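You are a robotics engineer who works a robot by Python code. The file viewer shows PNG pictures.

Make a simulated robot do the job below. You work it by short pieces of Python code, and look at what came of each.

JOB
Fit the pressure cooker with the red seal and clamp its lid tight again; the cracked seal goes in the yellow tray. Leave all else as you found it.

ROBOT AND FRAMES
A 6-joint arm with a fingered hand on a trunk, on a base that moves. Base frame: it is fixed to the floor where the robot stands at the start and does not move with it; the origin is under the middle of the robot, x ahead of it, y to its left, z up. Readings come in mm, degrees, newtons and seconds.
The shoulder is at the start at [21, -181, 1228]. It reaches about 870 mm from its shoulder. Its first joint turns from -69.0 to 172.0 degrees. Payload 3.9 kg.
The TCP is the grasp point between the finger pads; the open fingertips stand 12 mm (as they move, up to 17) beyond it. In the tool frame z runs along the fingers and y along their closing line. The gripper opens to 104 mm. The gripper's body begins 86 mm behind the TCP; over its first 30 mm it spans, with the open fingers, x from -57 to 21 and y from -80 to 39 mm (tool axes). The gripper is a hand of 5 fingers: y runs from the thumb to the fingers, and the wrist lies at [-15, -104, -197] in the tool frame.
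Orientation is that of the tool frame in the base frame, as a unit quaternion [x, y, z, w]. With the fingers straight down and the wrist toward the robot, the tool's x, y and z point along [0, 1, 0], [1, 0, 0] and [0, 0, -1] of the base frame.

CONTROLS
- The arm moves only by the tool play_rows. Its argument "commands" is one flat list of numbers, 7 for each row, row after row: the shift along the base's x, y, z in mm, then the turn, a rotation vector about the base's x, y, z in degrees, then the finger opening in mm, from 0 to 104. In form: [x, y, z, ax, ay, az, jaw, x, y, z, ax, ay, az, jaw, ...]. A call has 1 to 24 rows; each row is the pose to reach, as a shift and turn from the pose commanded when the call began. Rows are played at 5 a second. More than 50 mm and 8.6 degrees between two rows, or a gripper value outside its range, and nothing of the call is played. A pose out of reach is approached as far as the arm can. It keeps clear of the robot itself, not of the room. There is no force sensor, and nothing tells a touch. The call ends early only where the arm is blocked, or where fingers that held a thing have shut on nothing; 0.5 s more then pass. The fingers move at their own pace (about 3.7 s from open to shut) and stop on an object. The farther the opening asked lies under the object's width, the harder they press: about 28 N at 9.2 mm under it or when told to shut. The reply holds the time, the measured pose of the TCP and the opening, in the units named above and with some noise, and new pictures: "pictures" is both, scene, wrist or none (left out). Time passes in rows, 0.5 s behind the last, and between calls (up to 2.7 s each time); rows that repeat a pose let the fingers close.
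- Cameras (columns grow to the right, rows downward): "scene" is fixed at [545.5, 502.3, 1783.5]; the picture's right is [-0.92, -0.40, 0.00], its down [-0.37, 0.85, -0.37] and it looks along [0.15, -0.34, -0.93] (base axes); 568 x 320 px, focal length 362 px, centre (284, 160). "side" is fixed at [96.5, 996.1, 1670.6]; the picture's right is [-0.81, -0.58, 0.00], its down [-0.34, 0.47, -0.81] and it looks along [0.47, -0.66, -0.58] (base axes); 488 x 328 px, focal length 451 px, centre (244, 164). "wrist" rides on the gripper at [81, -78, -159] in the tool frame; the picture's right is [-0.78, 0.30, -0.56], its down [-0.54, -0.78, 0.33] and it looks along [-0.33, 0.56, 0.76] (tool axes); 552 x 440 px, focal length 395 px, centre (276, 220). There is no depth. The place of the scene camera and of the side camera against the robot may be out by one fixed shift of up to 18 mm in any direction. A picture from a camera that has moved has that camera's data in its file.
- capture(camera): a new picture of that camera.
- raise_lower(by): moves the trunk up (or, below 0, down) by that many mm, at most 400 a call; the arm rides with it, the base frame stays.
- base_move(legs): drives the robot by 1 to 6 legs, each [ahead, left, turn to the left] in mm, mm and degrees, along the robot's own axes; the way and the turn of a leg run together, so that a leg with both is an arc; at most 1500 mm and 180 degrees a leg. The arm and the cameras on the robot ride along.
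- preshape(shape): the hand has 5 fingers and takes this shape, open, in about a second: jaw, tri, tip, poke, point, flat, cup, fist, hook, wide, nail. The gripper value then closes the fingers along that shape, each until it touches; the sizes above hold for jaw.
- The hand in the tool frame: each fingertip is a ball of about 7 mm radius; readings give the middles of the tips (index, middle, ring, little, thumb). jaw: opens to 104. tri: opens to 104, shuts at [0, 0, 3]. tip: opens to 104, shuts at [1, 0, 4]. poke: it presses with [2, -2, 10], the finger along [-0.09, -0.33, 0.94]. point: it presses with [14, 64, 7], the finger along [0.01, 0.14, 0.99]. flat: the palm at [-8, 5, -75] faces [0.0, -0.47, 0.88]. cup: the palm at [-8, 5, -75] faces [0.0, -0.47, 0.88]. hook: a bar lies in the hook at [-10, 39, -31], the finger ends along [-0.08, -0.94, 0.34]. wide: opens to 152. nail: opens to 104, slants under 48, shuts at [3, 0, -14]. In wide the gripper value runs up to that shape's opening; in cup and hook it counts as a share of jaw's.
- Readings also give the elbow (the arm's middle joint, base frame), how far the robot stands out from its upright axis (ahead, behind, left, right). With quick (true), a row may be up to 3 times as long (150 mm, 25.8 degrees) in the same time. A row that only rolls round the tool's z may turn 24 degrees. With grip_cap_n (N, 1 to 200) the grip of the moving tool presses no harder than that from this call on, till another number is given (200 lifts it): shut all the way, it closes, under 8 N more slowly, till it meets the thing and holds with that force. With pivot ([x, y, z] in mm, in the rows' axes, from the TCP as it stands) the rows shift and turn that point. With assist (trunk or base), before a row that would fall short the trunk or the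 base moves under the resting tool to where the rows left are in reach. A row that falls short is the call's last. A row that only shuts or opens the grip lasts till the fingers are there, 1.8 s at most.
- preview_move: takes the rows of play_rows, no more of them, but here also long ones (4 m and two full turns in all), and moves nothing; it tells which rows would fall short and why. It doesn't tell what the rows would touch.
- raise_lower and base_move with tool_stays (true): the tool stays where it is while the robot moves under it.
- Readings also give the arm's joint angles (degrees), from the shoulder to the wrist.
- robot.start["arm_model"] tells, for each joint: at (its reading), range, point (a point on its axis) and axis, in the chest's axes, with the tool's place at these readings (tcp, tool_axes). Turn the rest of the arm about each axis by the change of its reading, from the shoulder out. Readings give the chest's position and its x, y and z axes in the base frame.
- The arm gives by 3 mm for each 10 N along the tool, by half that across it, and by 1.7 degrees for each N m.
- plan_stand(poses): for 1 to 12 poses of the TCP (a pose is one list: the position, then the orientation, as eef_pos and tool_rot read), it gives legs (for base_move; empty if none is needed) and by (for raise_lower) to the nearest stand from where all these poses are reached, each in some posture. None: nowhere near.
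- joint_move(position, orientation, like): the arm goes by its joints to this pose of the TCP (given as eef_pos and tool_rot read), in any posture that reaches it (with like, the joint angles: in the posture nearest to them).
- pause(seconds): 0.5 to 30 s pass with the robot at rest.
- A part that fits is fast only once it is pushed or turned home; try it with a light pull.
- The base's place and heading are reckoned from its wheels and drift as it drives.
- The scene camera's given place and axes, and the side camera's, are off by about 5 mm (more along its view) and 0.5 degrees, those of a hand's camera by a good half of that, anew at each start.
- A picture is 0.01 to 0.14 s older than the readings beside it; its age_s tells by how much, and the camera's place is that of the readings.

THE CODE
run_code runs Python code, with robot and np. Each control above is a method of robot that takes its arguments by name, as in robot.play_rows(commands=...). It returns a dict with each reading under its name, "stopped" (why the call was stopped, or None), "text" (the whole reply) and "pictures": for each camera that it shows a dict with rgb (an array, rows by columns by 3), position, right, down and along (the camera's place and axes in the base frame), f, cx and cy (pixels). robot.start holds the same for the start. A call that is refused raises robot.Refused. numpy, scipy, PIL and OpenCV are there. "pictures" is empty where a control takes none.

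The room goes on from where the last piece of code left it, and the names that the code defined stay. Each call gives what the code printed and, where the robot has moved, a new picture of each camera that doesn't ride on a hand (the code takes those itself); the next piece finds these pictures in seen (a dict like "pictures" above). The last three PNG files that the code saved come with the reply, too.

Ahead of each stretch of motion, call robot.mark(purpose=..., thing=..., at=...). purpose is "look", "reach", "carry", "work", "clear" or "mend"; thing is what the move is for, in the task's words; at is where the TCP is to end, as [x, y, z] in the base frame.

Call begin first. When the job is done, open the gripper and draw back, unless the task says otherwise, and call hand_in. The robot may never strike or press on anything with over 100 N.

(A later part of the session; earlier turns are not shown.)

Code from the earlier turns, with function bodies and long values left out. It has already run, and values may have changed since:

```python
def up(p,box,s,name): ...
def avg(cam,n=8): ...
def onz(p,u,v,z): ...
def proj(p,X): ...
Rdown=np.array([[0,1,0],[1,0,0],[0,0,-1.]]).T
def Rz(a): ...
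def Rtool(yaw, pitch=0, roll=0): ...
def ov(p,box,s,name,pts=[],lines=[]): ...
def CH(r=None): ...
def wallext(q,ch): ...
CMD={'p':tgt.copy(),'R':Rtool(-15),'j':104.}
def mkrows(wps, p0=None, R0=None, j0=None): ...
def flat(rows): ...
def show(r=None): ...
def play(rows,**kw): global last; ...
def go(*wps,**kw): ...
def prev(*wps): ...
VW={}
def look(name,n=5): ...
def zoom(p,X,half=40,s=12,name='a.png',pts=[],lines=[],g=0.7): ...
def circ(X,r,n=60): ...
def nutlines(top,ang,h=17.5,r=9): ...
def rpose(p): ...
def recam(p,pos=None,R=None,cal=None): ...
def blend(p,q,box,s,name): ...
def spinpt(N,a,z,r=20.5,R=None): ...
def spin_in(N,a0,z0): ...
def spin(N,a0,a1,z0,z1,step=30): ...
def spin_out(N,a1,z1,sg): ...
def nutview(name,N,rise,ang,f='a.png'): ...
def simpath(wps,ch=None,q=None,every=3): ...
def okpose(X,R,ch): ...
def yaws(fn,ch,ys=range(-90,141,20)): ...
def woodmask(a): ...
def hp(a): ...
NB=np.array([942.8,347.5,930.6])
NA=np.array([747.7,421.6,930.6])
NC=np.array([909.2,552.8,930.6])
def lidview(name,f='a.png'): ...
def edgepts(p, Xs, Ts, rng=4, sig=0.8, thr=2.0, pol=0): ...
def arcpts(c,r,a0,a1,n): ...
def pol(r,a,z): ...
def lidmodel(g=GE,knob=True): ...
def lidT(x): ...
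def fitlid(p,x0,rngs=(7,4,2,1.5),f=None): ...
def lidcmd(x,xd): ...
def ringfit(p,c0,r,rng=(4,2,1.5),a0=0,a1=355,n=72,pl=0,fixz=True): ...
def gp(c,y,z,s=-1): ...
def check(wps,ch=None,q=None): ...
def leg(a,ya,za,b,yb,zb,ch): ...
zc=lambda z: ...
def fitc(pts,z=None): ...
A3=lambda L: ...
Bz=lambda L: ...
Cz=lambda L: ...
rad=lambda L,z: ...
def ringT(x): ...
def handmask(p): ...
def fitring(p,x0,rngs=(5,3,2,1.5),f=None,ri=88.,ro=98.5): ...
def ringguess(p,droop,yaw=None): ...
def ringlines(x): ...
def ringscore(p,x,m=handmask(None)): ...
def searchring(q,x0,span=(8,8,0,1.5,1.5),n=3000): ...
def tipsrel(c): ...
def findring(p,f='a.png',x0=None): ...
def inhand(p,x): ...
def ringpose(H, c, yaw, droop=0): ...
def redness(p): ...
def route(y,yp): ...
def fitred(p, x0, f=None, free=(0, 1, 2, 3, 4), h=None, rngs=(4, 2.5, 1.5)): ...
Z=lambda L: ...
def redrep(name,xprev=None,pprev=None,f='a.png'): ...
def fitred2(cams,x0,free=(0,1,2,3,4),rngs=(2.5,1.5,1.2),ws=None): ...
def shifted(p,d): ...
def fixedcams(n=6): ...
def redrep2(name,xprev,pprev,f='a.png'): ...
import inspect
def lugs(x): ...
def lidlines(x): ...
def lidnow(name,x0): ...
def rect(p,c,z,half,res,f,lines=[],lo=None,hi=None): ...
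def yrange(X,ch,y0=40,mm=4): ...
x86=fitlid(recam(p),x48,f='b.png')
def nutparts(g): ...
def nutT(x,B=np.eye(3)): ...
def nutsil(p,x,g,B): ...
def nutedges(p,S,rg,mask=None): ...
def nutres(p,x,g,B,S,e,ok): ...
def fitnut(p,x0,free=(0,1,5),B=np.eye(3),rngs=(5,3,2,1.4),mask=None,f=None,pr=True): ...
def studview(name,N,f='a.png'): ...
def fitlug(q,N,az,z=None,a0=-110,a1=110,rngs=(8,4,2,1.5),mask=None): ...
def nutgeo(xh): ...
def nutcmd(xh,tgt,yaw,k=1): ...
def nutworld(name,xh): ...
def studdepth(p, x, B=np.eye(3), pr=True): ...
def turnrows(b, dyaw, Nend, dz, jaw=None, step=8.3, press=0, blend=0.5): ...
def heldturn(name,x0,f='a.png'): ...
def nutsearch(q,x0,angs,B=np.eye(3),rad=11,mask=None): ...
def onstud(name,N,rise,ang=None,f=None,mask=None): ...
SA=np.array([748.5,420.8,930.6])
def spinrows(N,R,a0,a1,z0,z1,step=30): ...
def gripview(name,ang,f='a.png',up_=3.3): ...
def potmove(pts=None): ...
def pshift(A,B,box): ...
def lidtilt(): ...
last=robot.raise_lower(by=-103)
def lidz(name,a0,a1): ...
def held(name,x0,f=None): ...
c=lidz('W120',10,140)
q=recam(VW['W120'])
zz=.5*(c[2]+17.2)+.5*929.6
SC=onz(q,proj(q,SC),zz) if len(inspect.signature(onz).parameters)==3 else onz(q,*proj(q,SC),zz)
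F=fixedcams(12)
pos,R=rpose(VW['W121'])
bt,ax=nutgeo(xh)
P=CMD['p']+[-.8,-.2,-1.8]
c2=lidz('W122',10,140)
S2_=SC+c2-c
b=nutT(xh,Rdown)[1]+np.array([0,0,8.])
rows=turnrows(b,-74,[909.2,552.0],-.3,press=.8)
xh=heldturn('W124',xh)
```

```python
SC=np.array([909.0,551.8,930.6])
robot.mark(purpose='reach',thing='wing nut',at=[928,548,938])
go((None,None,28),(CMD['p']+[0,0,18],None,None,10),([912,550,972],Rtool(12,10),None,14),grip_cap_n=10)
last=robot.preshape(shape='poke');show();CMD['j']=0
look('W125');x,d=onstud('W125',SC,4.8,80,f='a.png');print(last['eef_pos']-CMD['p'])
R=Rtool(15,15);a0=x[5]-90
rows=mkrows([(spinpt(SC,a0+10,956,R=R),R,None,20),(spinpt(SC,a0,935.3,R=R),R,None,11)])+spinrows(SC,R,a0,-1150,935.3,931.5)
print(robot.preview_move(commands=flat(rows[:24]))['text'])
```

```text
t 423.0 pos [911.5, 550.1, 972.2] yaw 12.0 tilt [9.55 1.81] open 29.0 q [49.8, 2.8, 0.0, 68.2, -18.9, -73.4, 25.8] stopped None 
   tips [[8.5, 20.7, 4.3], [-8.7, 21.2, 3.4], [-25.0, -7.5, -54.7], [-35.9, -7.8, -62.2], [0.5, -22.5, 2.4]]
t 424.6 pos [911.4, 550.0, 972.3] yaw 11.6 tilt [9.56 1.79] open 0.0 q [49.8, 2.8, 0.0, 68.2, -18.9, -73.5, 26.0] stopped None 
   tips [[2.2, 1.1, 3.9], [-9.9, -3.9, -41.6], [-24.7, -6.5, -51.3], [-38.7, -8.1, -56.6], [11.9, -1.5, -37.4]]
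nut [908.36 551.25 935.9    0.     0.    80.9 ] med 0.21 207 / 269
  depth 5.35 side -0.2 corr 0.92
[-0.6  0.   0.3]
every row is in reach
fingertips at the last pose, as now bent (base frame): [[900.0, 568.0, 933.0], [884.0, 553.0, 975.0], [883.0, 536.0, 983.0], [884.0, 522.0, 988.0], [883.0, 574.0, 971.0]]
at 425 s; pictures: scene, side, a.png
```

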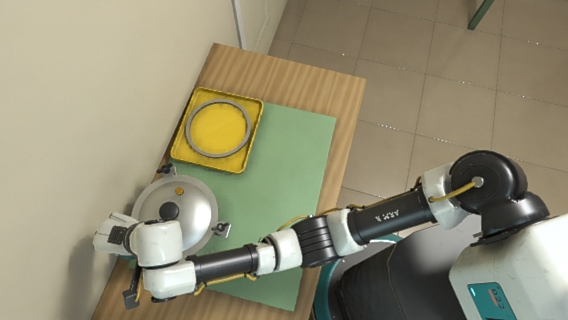

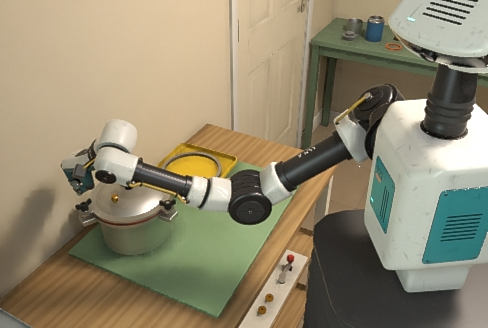

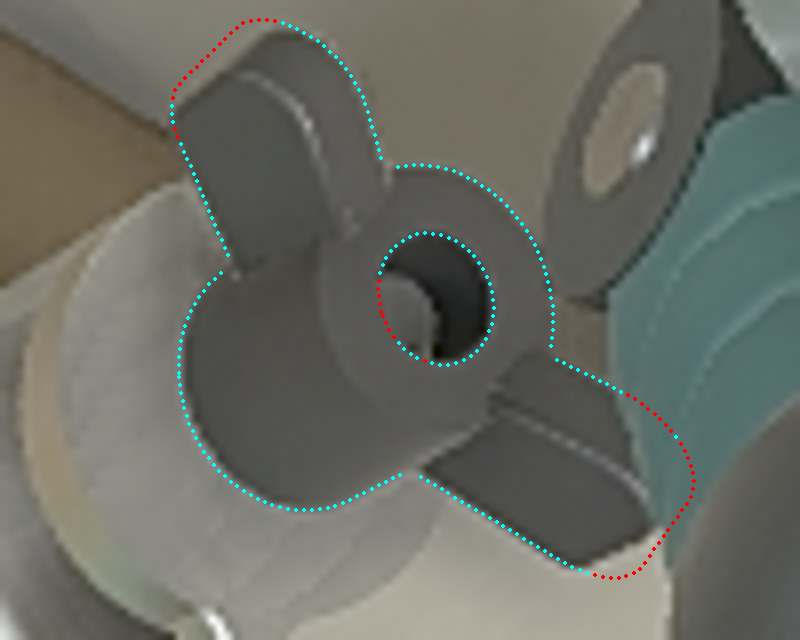

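```python
rows=mkrows([(spinpt(SC,a0+10,956,R=R),R,None,20),(spinpt(SC,a0,935.3,R=R),R,None,11)])+spinrows(SC,R,a0,-1510,935.3,930.4)
robot.mark(purpose='work',thing='wing nut',at=rows[-1][0].tolist())
play(rows)
look('W126',10);x,d=onstud('W126',SC,-.3,78,f='a.png');print(last['eef_pos']-CMD['p']);lidtilt()
```

```text
t 437.2 pos [914.5, 531.4, 934.1] yaw 15.0 tilt [14.08  3.8 ] open 0.0 q [41.7, 5.3, 0.0, 72.6, -16.5, -64.3, 24.8] stopped None 
   tips [[1.4, 4.1, 3.6], [-8.7, -4.9, -47.6], [-25.6, -6.9, -55.3], [-37.2, -8.7, -61.4], [5.8, -2.5, -40.7]]
nut [898.79 554.46 930.8    0.     0.    58.48] med 0.43 46 / 321
  depth -1.50 side -0.4 corr 0.19
[-1.15  1.45  0.66]
('knob', [0.93, 1.78]) ('valve', [6.14, 13.0]) ('lugC', [2.03, -1.97]) ('foot', [4.11, -4.11])
at 437 s; pictures: scene, side, a.png
```

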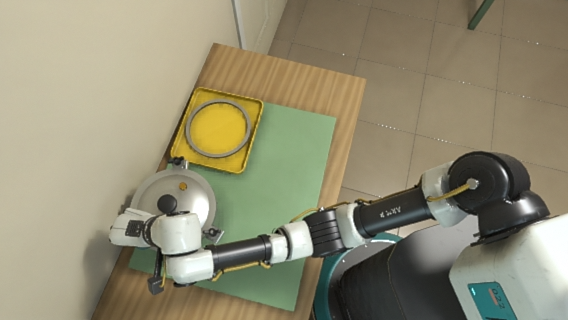

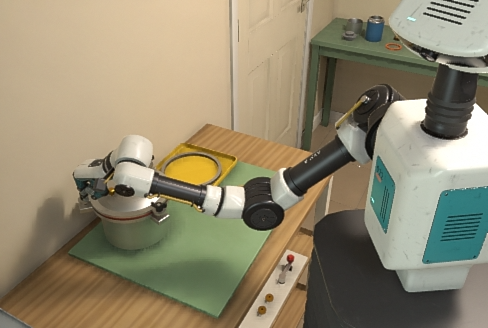

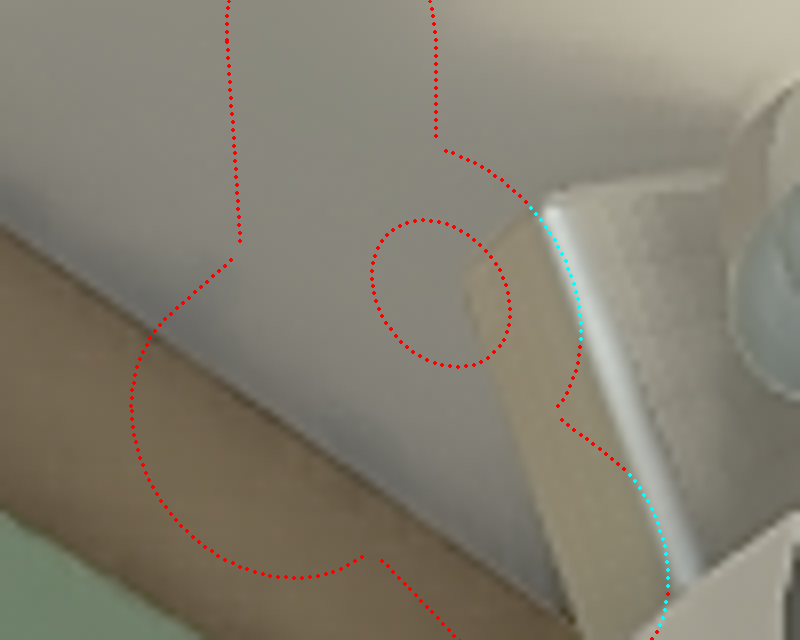

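```python
F=fixedcams(12);F126=F
ov(F[0],(105,120,265,290),6.5,'b.png',lines=lidlines(x86));ov(F[1],(55,130,215,275),7,'c.png',lines=lidlines(x86))
q=recam(VW['W126']);q['rgb']=255*(q['rgb']/255)**.7;ov(q,None,2.3,'a.png',lines=lidlines(x86));print(last['text'])
```

```text
time: 437.2
eef_pos: [914.5, 531.4, 934.1]
tool_rot: [0.604, 0.787, 0.102, 0.078]
opening: 0.0
shape: poke
fingertips: [[1.4, 4.1, 3.6], [-8.7, -4.9, -47.6], [-25.6, -6.9, -55.3], [-37.2, -8.7, -61.4], [5.8, -2.5, -40.7]]
joint angles: [41.7, 5.3, 0.0, 72.6, -16.5, -64.3, 24.8]
elbow: [508.2, 345.5, 992.6]
joints allow a turn about the tool's z of: [80.0, -90.0]
trunk travel left (down, up): [-334.0, 123.0]
robot x, y, heading: [182.4, 338.5, 40.8]
stands out: [709.0, 301.0, 284.0, 392.0]
chest position: [171.7, 328.0, 1230.0]
chest axes: [[0.7573, 0.6516, -0.043], [-0.6522, 0.7581, 0.0025], [0.0342, 0.0262, 0.9991]]
at 437 s; pictures: b.png, c.png, a.png
```

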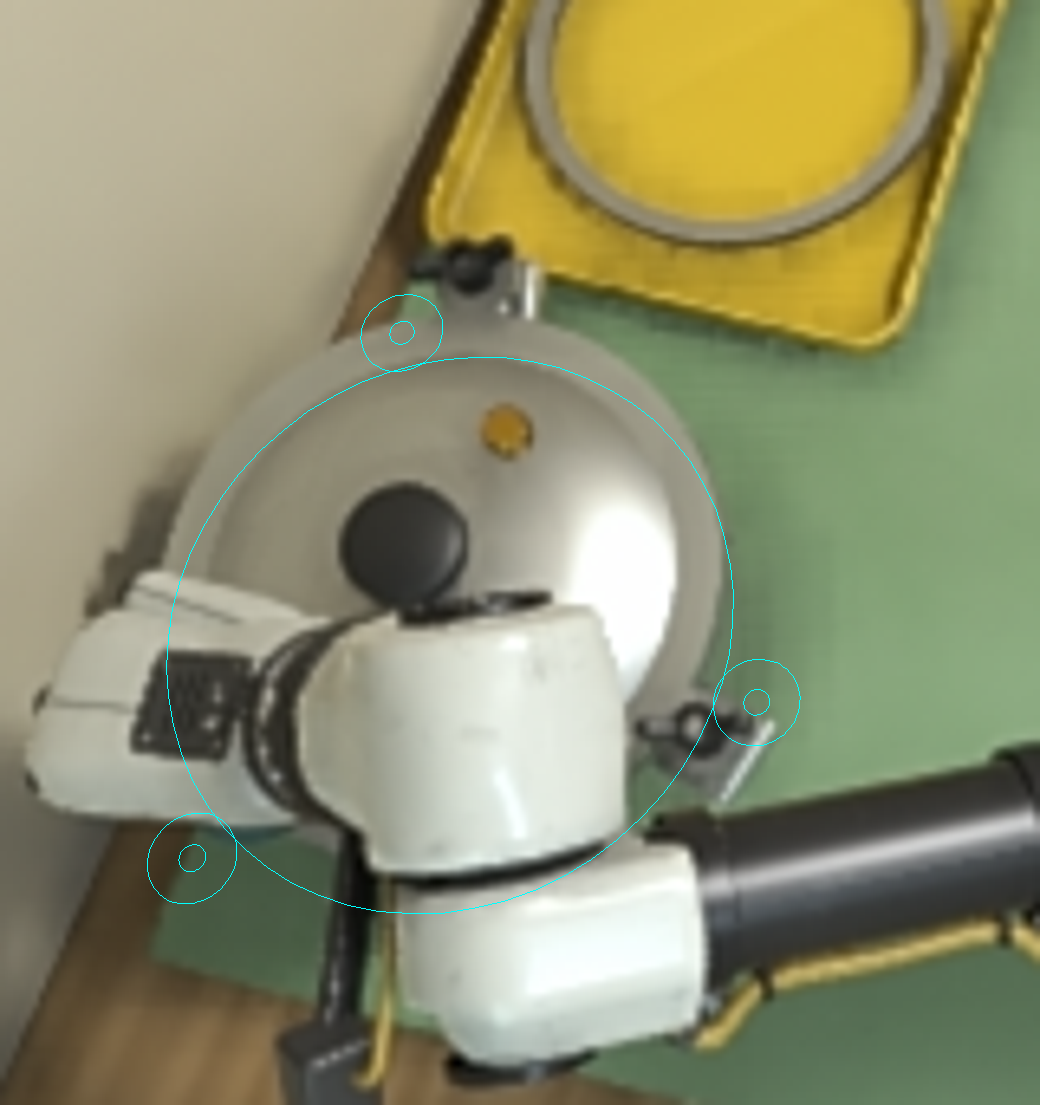

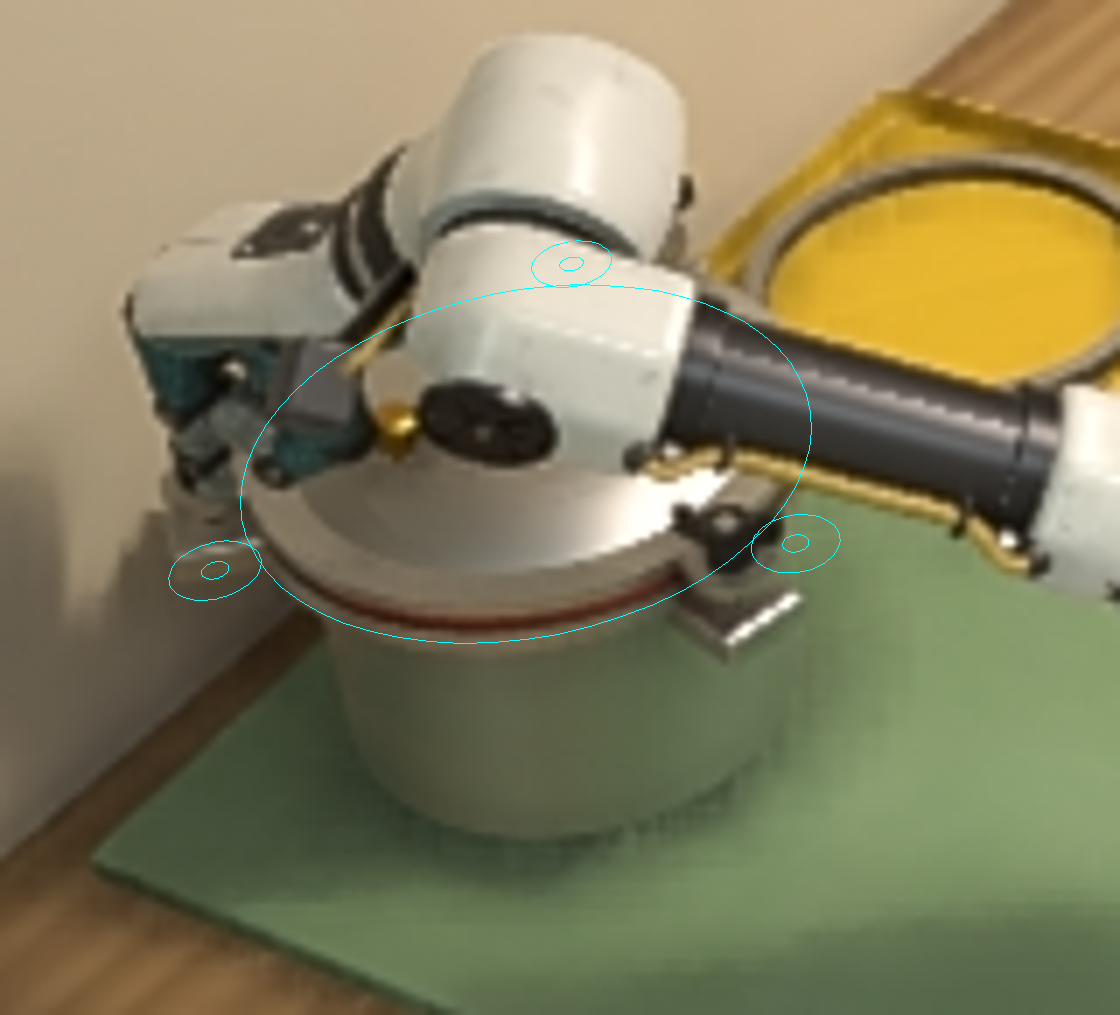

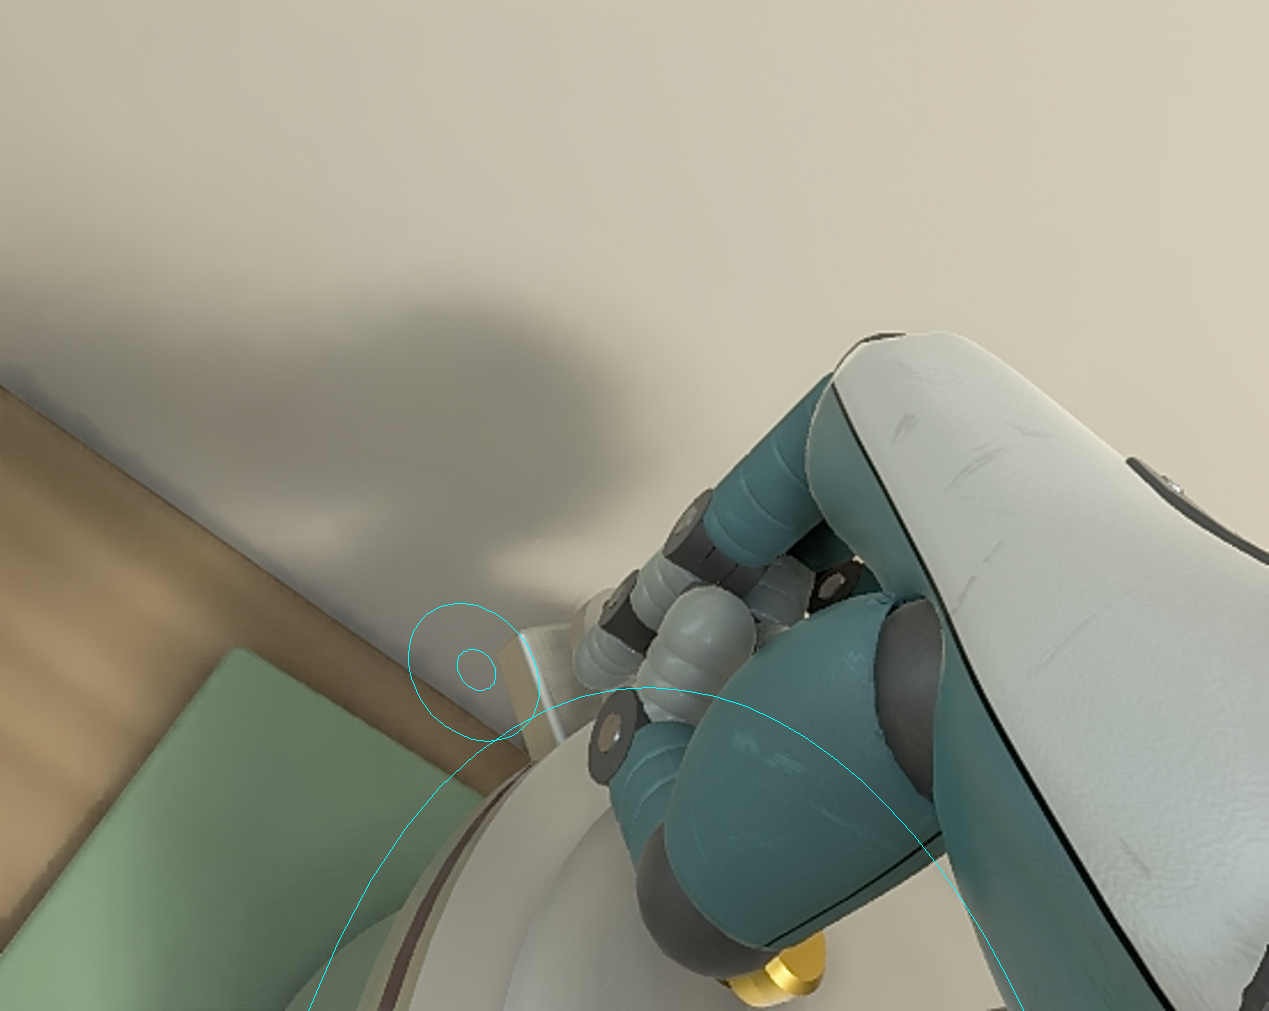

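```python
ON=lambda p,uv,z:(onz(p,uv,z) if len(inspect.signature(onz).parameters)==3 else onz(p,uv[0],uv[1],z))
S=F126[0];px=lambda u,v:np.array([105+u/6.5,120+v/6.5])
a_=ON(S,px(697,729),930.6);b_=ON(S,px(467,268),935.5);k_=ON(S,px(403,545),962);print(a_,b_,k_)
def potpose(A,B):
    az=np.degrees(np.arctan2(*(B-A)[1::-1]))+90;c=(A+B)[:2]/2+60*Rz(az)[:2,0];return c,az
c,az=potpose(a_,b_);print(c,az,potpose(NA,NB))
NA2,NB2,NC2=[np.r_[c,930.6]+pol(120,az+a,0) for a in (120,240,0)];print(NA2,NB2,NC2)
```

```text
[759.37 440.18 930.6 ] [922.72 318.36 935.5 ] [878.39 426.83 962.  ]
[876.91 427.37] 53.28578098277935 (array([866.55, 440.64]), np.float64(69.20296111084299))
[757.73 441.4  930.6 ] [924.35 317.15 930.6 ] [948.65 523.57 930.6 ]
at 437 s; pictures: none, as the robot has not moved
```

```python
wps=[(CMD['p']+[0,0,24],None,None,12),([945,520,968],None,None,18)]
prev(*wps,([968,508,960],None,None,18),([968,508,930],None,None,18))
robot.mark(purpose='mend',thing='pressure cooker',at=[945,520,968])
go(*wps)
look('W127',10);x,d=onstud('W127',NC2,0,None,f='a.png');print(last['eef_pos']-CMD['p'])
q=recam(VW['W127']);q['rgb']=255*(q['rgb']/255)**.7;ov(q,(60,200,360,440),4,'b.png',lines=lidlines(np.r_[c,913.1,0,0,az]))
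print(wallext(np.array(last['joint angles']),CH()))
```

```text
every row is in reach
fingertips at the last pose, as now bent (base frame): [[972.0, 511.0, 926.0], [955.0, 495.0, 974.0], [954.0, 478.0, 981.0], [953.0, 466.0, 987.0], [953.0, 510.0, 968.0]]
t 438.6 pos [944.5, 521.2, 968.4] yaw 14.8 tilt [14.    3.85] open 0.0 q [47.3, 8.4, 0.0, 69.2, -12.8, -65.9, 22.5] stopped None 
   tips [[3.1, 1.5, 2.9], [-8.7, -4.9, -47.6], [-25.6, -6.9, -55.3], [-37.2, -8.7, -61.4], [5.8, -2.5, -40.7]]
nut [951.04 522.47 931.1    0.     0.   133.11] med 0.22 197 / 228
  depth 0.95 side -0.0 corr 0.98
[-0.5  1.2  0.4]
[856, 842, 901, 930]
at 439 s; pictures: scene, side, a.png, b.png
```

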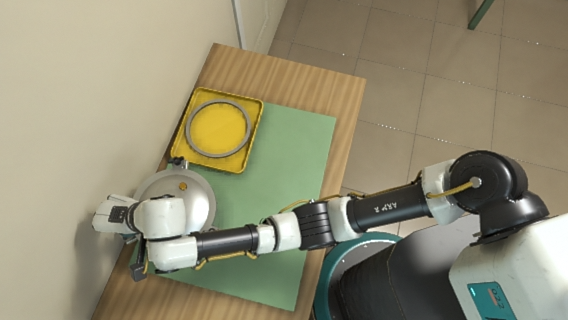

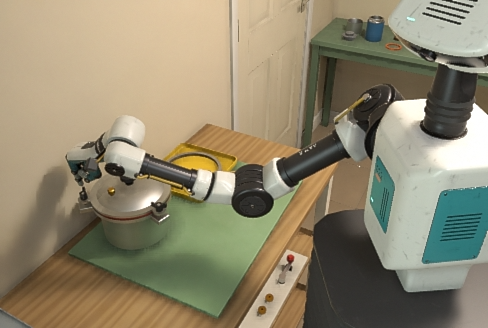

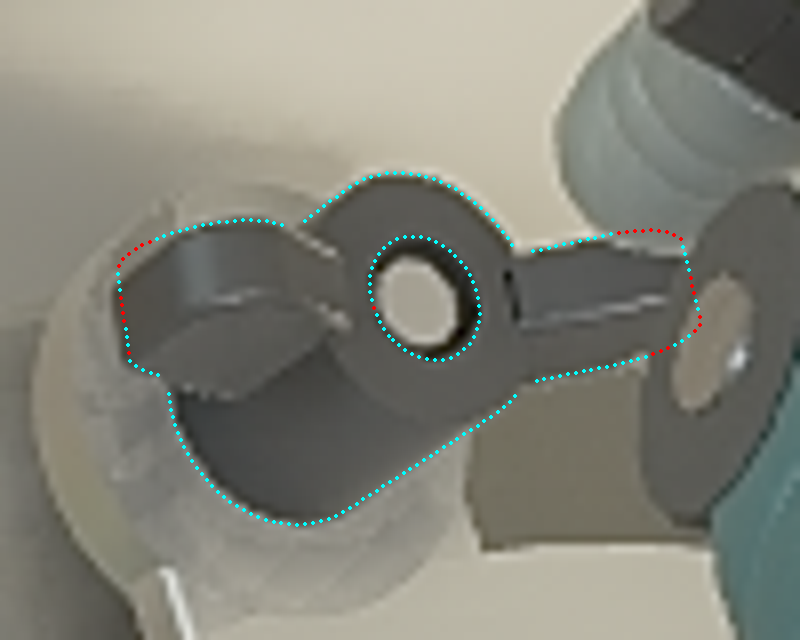

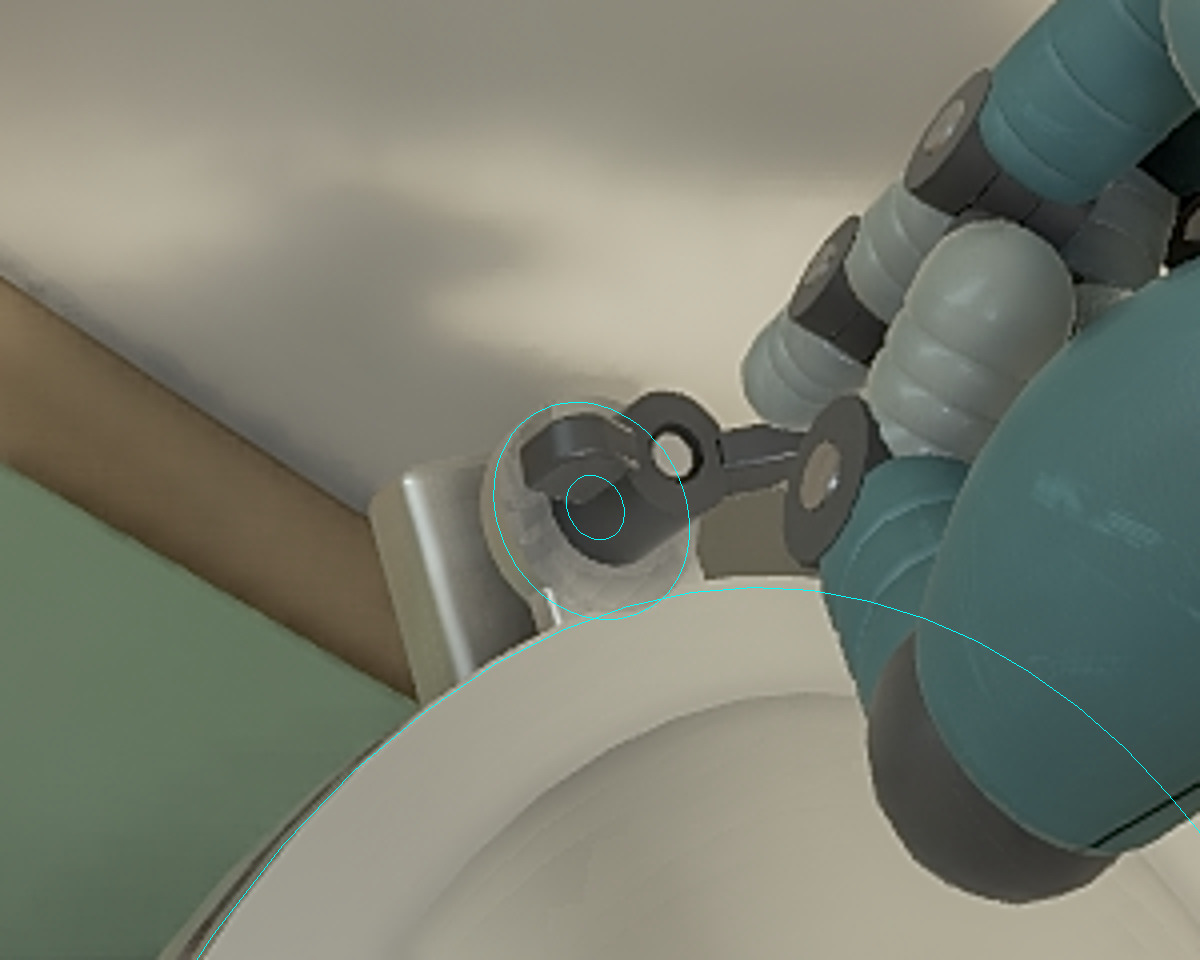

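```python
N=np.array([950.6,522.3]);R=CMD['R']
SREF=avg('scene',8)
def scenemove(ref,boxes):
    p=avg('scene',8);print('scene shift mm',[pshift(ref,p,b).tolist() for b in boxes]);return p
rows=mkrows([(spinpt(N,62,953,R=R),R,None,22),(spinpt(N,70,930.5,R=R),R,None,11)])+spinrows(N,R,70,130,930.5,930.5,step=15)
robot.mark(purpose='mend',thing='wing nut',at=rows[-1][0].tolist())
play(rows)
scenemove(SREF,[(166,153,190,171),(177,180,190,193),(201,224,226,245)])
look('W128',8);q=recam(VW['W128']);q['rgb']=255*(q['rgb']/255)**.7;ov(q,(120,200,420,440),4,'a.png',lines=nutlines([951,522.5,931.1],133));print(last['eef_pos']-CMD['p'])
up(avg('side',6),(55,160,135,230),12,'b.png')
```

```text
t 441.2 pos [938.1, 534.2, 930.7] yaw 14.8 tilt [14.    3.85] open 0.0 q [45.2, 6.3, 0.0, 66.0, -15.8, -61.1, 25.1] stopped None 
   tips [[1.6, 1.4, 2.8], [-8.7, -4.9, -47.6], [-25.6, -6.9, -55.3], [-37.2, -8.7, -61.4], [5.8, -2.5, -40.7]]
scene shift mm [[-0.01, 0.01], [0.01, -0.04], [-0.2, -0.25]]
[ 1.04 -1.22 -2.84]
at 441 s; pictures: scene, side, a.png, b.png
```

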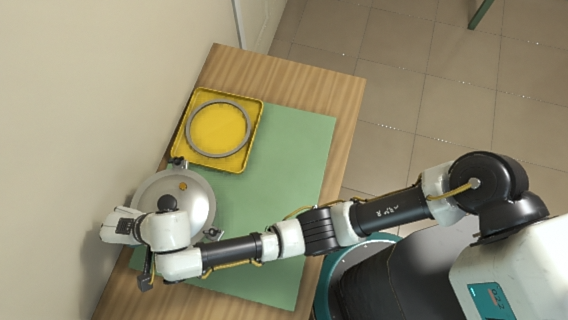

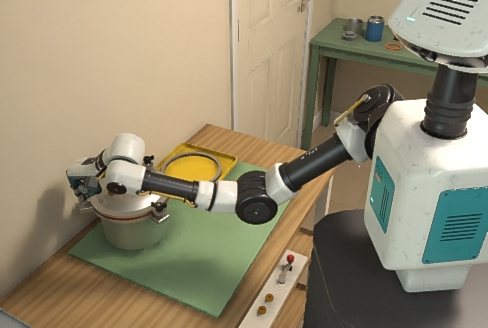

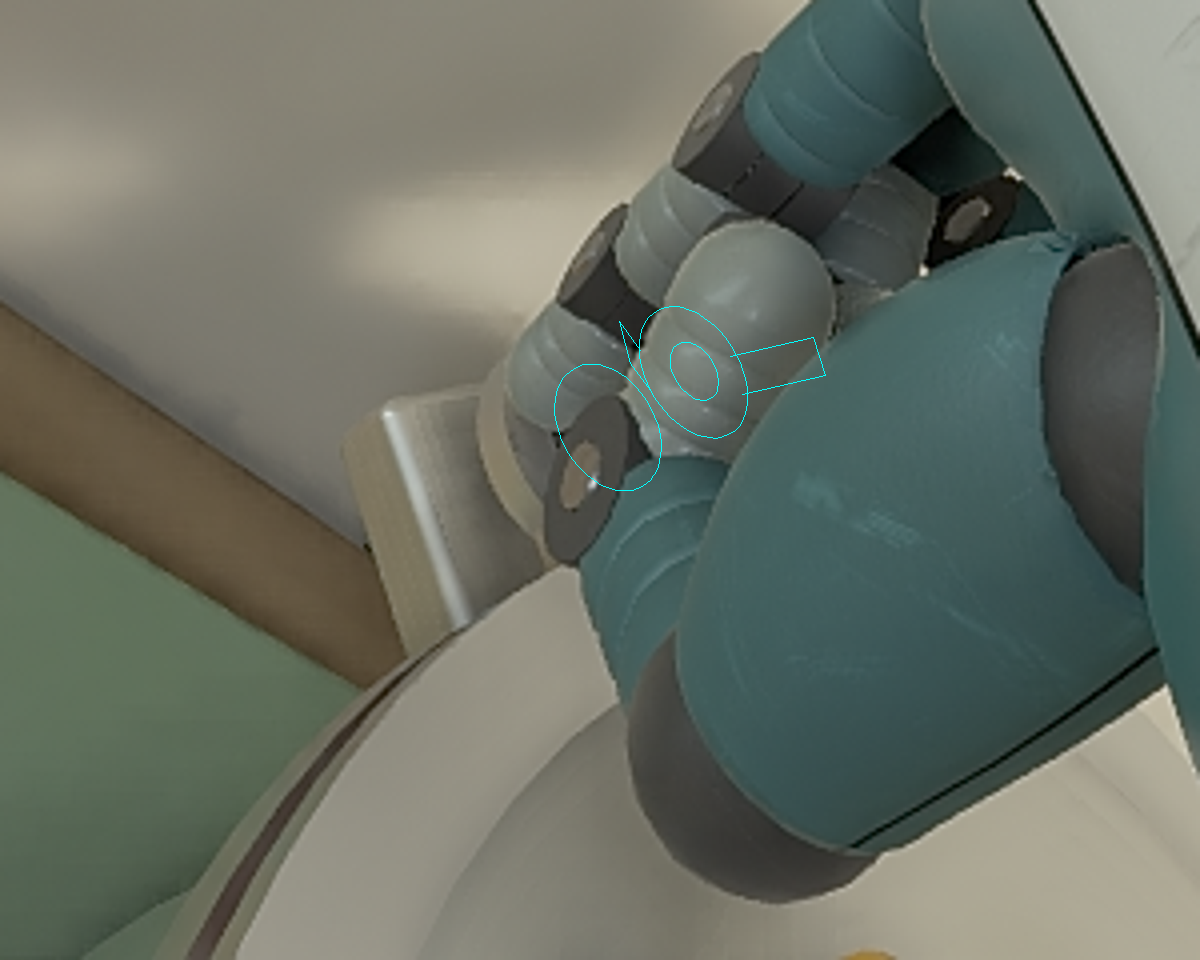

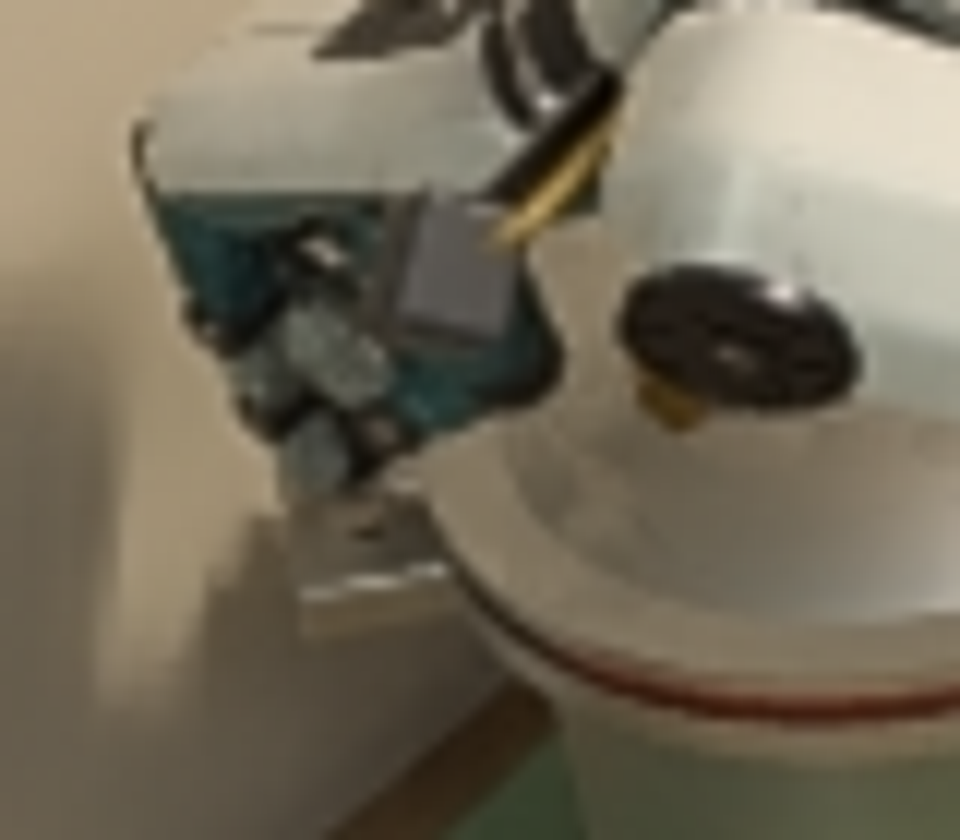

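```python
rows=spinrows(N,R,130,194,930.5,931,step=22)+[(spinpt(N,188,937,R=R),R,0),(spinpt(N,180,950,r=16,R=R),R,0),(spinpt(N,-36,953,r=5,R=R),R,0),(spinpt(N,-36,948,r=22,R=R),R,0),(spinpt(N,-36,936,r=24,R=R),R,0),(spinpt(N,-36,927,r=23,R=R),R,0)]
play(rows)
e=Rz(144.3)[:,0];P=CMD['p'].copy()
robot.mark(purpose='mend',thing='pressure cooker',at=(P+e*60).tolist())
go((P+e*36,None,None,5))
look('W129',8);x,d=onstud('W129',N+e[:2]*27,.8,54,f='a.png');print(last['eef_pos']-CMD['p'])
F=fixedcams(8);ov(F[0],(105,120,265,290),6.5,'b.png',lines=lidlines(x86))
```

```text
t 443.4 pos [969.4, 504.8, 929.8] yaw 14.8 tilt [14.09  3.78] open 0.0 q [47.4, 10.9, 0.0, 60.9, -10.9, -57.7, 23.2] stopped None 
   tips [[1.7, -1.1, 3.2], [-8.7, -4.9, -47.6], [-25.6, -6.9, -55.3], [-37.2, -8.7, -61.4], [5.6, -4.7, -41.2]]
t 445.5 pos [941.1, 525.2, 928.8] yaw 14.7 tilt [14.19  3.69] open 0.0 q [44.8, 7.4, 0.0, 66.2, -14.9, -60.7, 24.8] stopped None 
   tips [[2.1, 2.2, 2.9], [-8.7, -4.9, -47.6], [-25.6, -6.9, -55.3], [-37.2, -8.7, -61.4], [5.6, -4.7, -41.2]]
nut [931.59 537.66 931.9    0.     0.    38.28] med 0.24 247 / 303
  depth 1.35 side 0.1 corr 0.97
[ 1.49 -2.01 -1.24]
at 445 s; pictures: scene, side, a.png, b.png
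```

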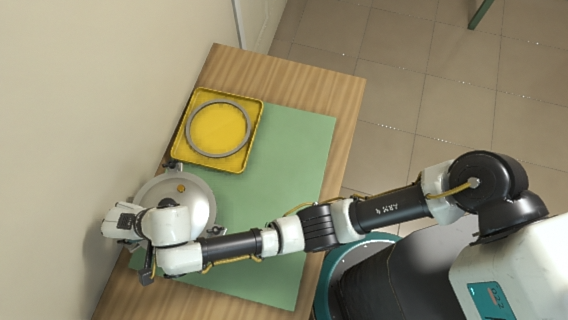

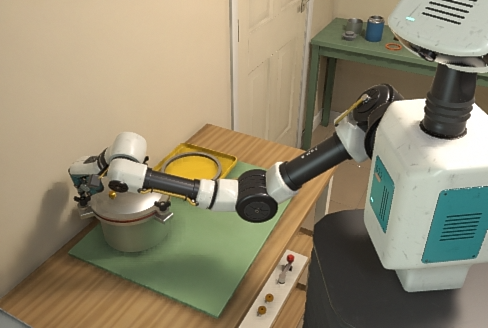

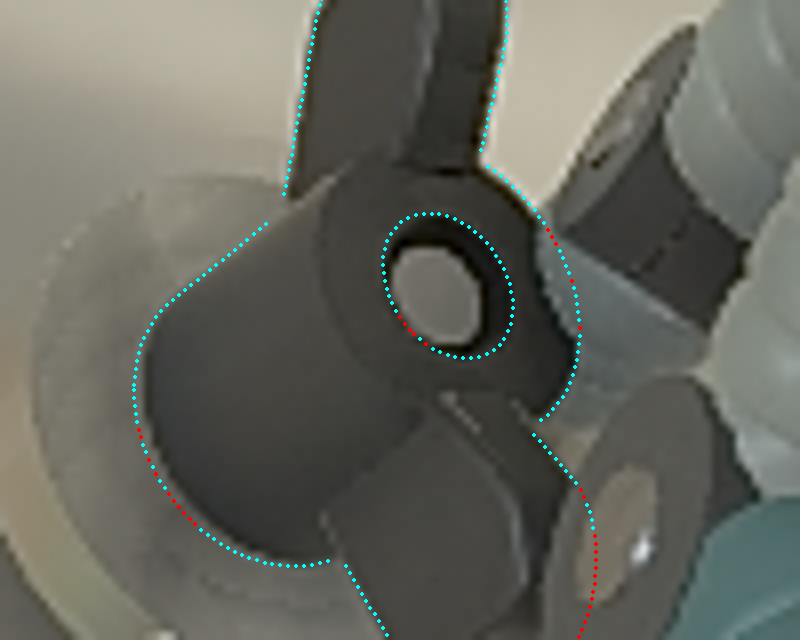

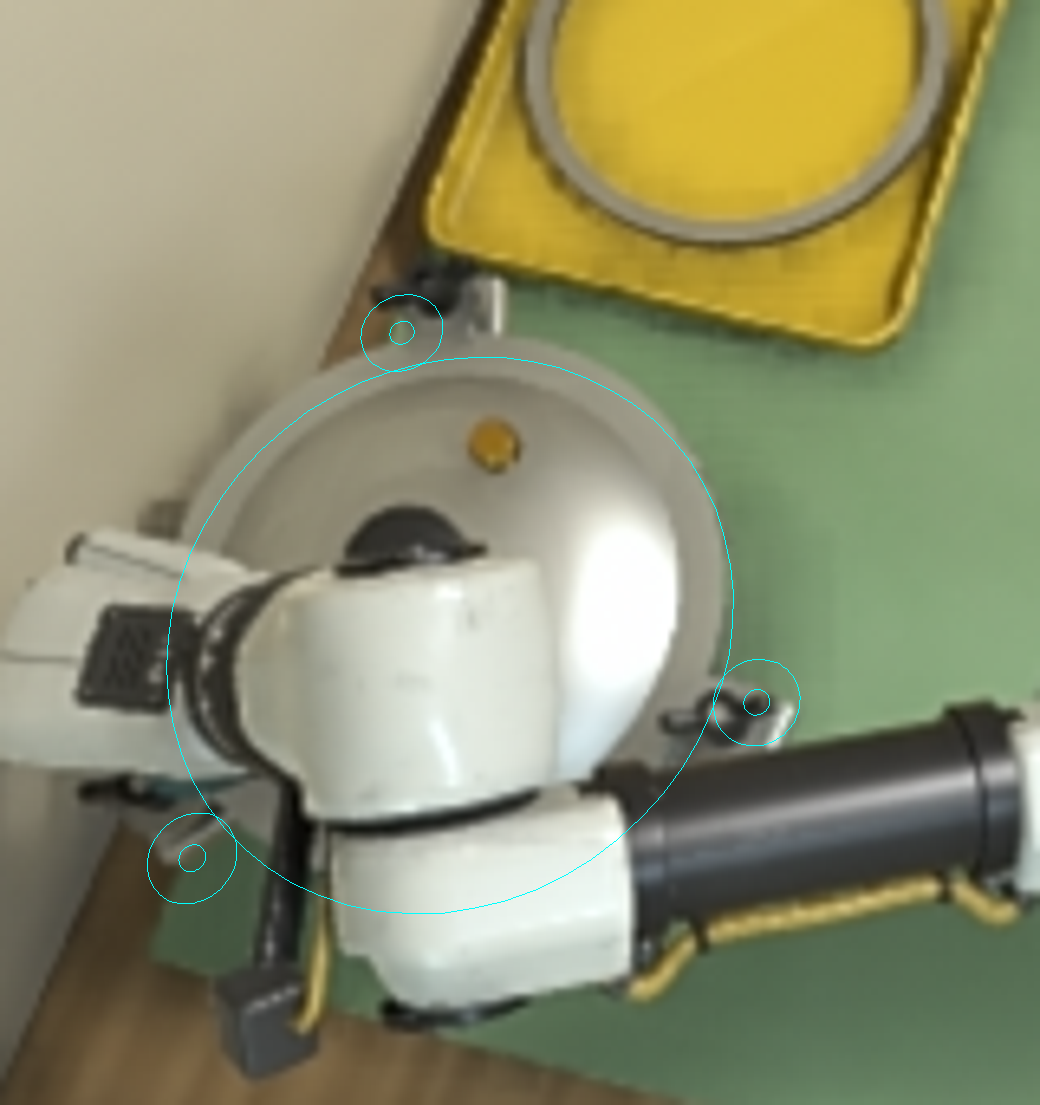

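```python
e=Rz(146.5)[:,0];P=CMD['p']+e*27.5
go((P,None,None,5),(P-e*4+[0,0,2],None,None,5))
look('W130',8);x,d=onstud('W130',SC,.8,38,f='a.png');print(last['eef_pos']-CMD['p']);xC=x
F=fixedcams(8);ov(F[0],(105,120,265,290),6.5,'b.png',lines=lidlines(x86));ov(F[1],(55,130,215,275),7,'c.png',lines=lidlines(x86))
```

```text
t 447.3 pos [918.2, 538.0, 930.8] yaw 14.9 tilt [14.03  3.7 ] open 0.0 q [43.1, 4.7, 0.0, 69.7, -17.4, -62.9, 25.4] stopped None 
   tips [[3.1, -0.8, 2.3], [-8.7, -4.9, -47.6], [-25.6, -6.9, -55.3], [-37.2, -8.7, -61.4], [5.6, -4.7, -41.2]]
nut [907.38 551.83 931.9    0.     0.    46.96] med 0.34 273 / 311
  depth 1.30 side 0.1 corr 0.98
[-1.81 -2.18 -1.24]
at 447 s; pictures: scene, side, a.png, b.png, c.png
```

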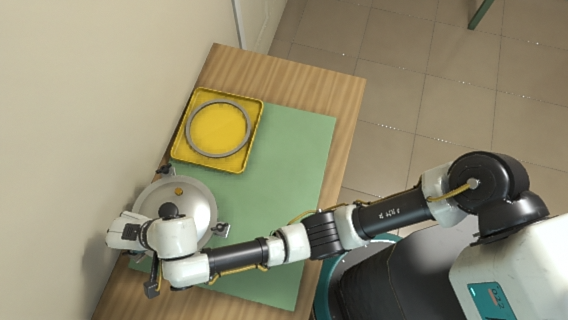

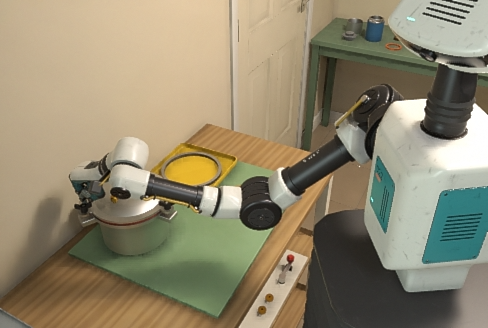

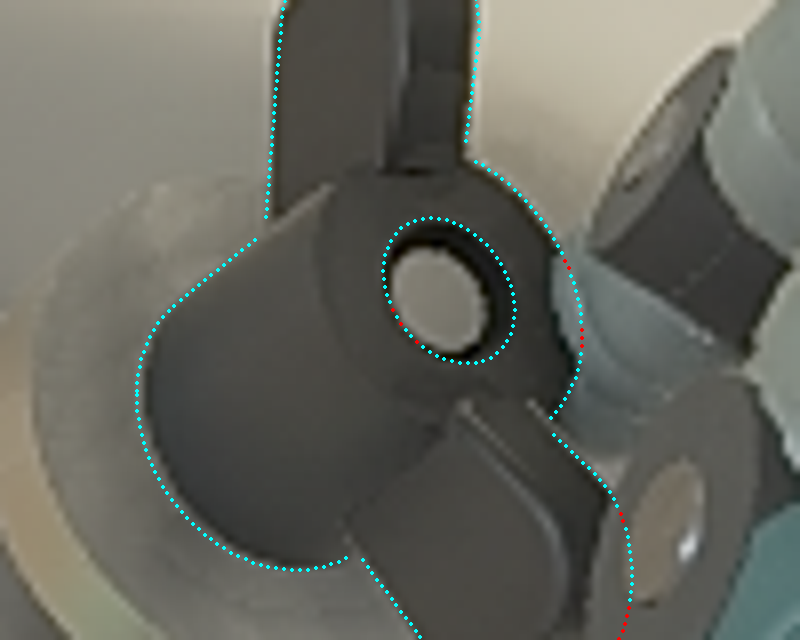

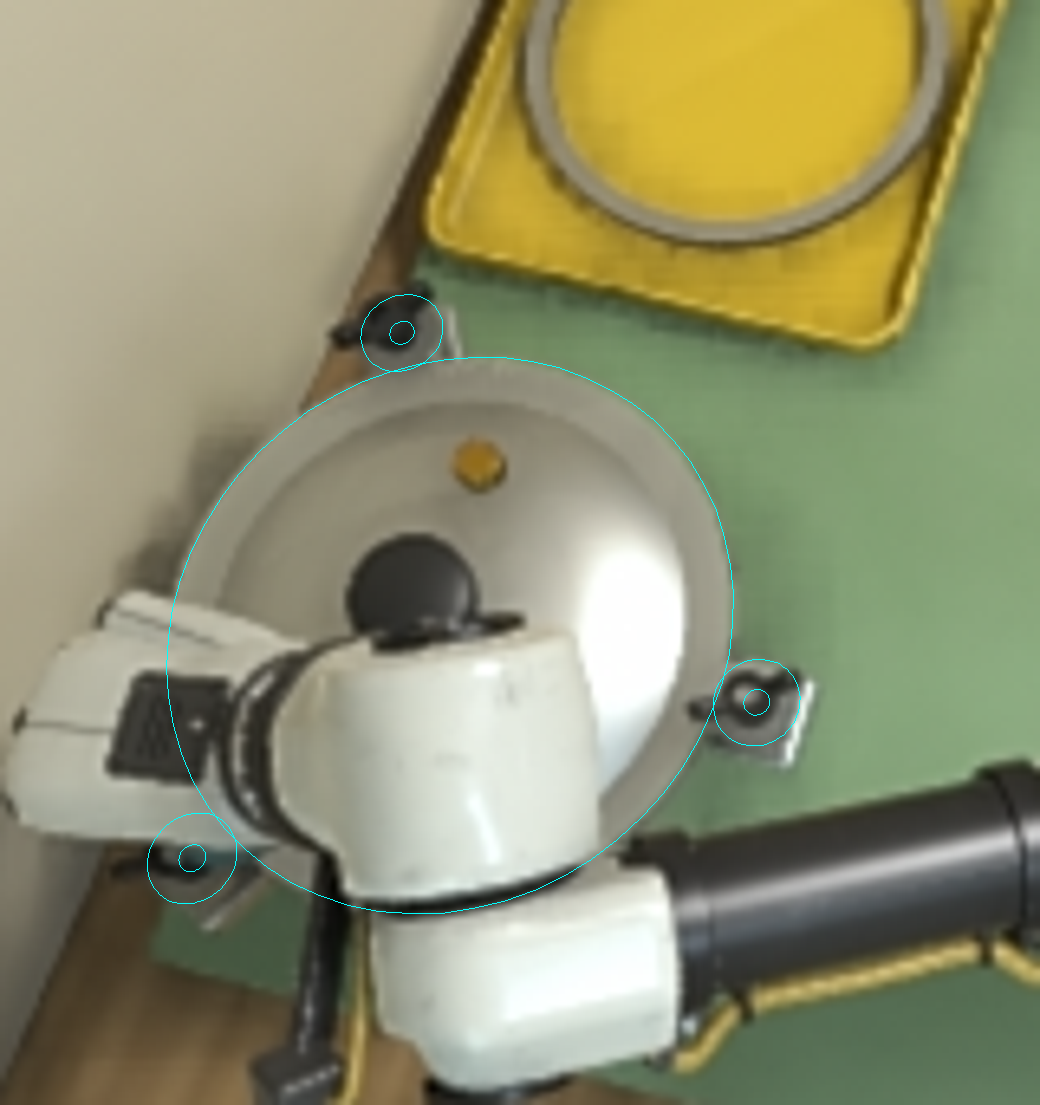

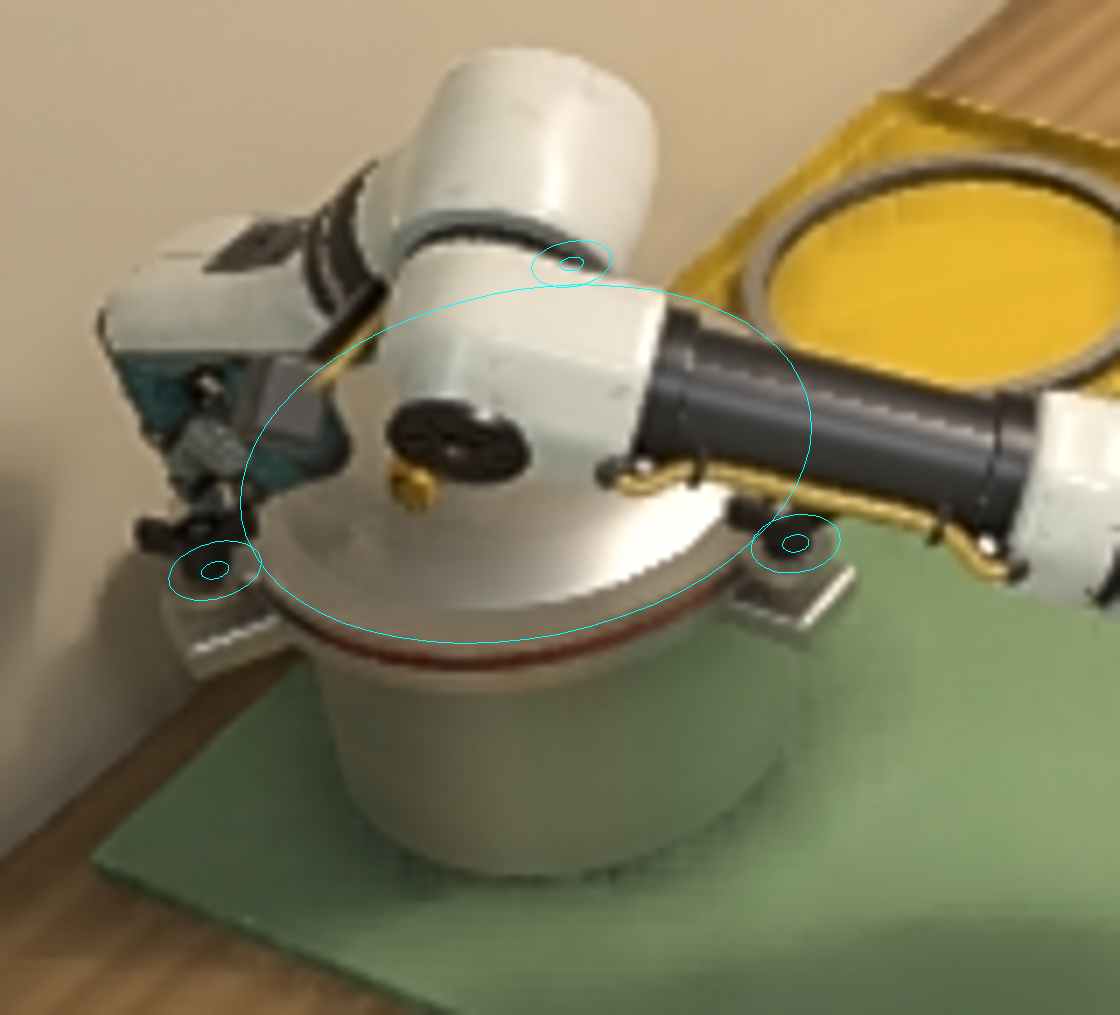

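```python
SREF=avg('scene',8);DREF=avg('side',8)
R=Rtool(18,13)
wps=[(CMD['p']+[2,-1,22],None,None,12),([905,530,972],None,None,20),([790,452,974],R,None,36),([750,424,966],R,None,22)]
q0=np.array(last['joint angles']);ext=[(spinpt(SA,a,929.5,R=R),R,None,30) for a in (-40,0,45,90)]
print(check(wps+ext,q=q0));prev(*(wps+ext))
robot.mark(purpose='mend',thing='wing nut',at=[765,410,932])
go(*wps)
look('W131',10);xA,d=onstud('W131',SA,-.7,41,f='a.png');print(last['eef_pos']-CMD['p']);lidtilt();DT=avg('side',12)
```

```text
err 0 marg 3 sv 64 q2 1..30
every row is in reach
fingertips at the last pose, as now bent (base frame): [[747.0, 441.0, 930.0], [737.0, 425.0, 977.0], [738.0, 409.0, 984.0], [738.0, 396.0, 990.0], [734.0, 440.0, 971.0]]
t 450.9 pos [750.5, 422.8, 964.2] yaw 18.0 tilt [12.1   3.88] open 0.0 q [15.7, 7.6, 0.0, 124.2, -11.0, -90.9, 19.2] stopped None 
   tips [[2.7, -0.3, 2.6], [-8.7, -4.9, -47.6], [-25.6, -6.9, -55.3], [-37.2, -8.7, -61.4], [6.0, -2.8, -40.9]]
nut [750.77 422.18 930.4    0.     0.    43.23] med 0.22 243 / 264
  depth -0.20 side 0.1 corr 0.95
[ 0.5 -1.2 -1.8]
('knob', [-1.37, 0.12]) ('valve', [-1.1, 0.38]) ('lugC', [-4.31, 1.18]) ('foot', [-1.67, 0.42])
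at 451 s; pictures: scene, side, a.png
```

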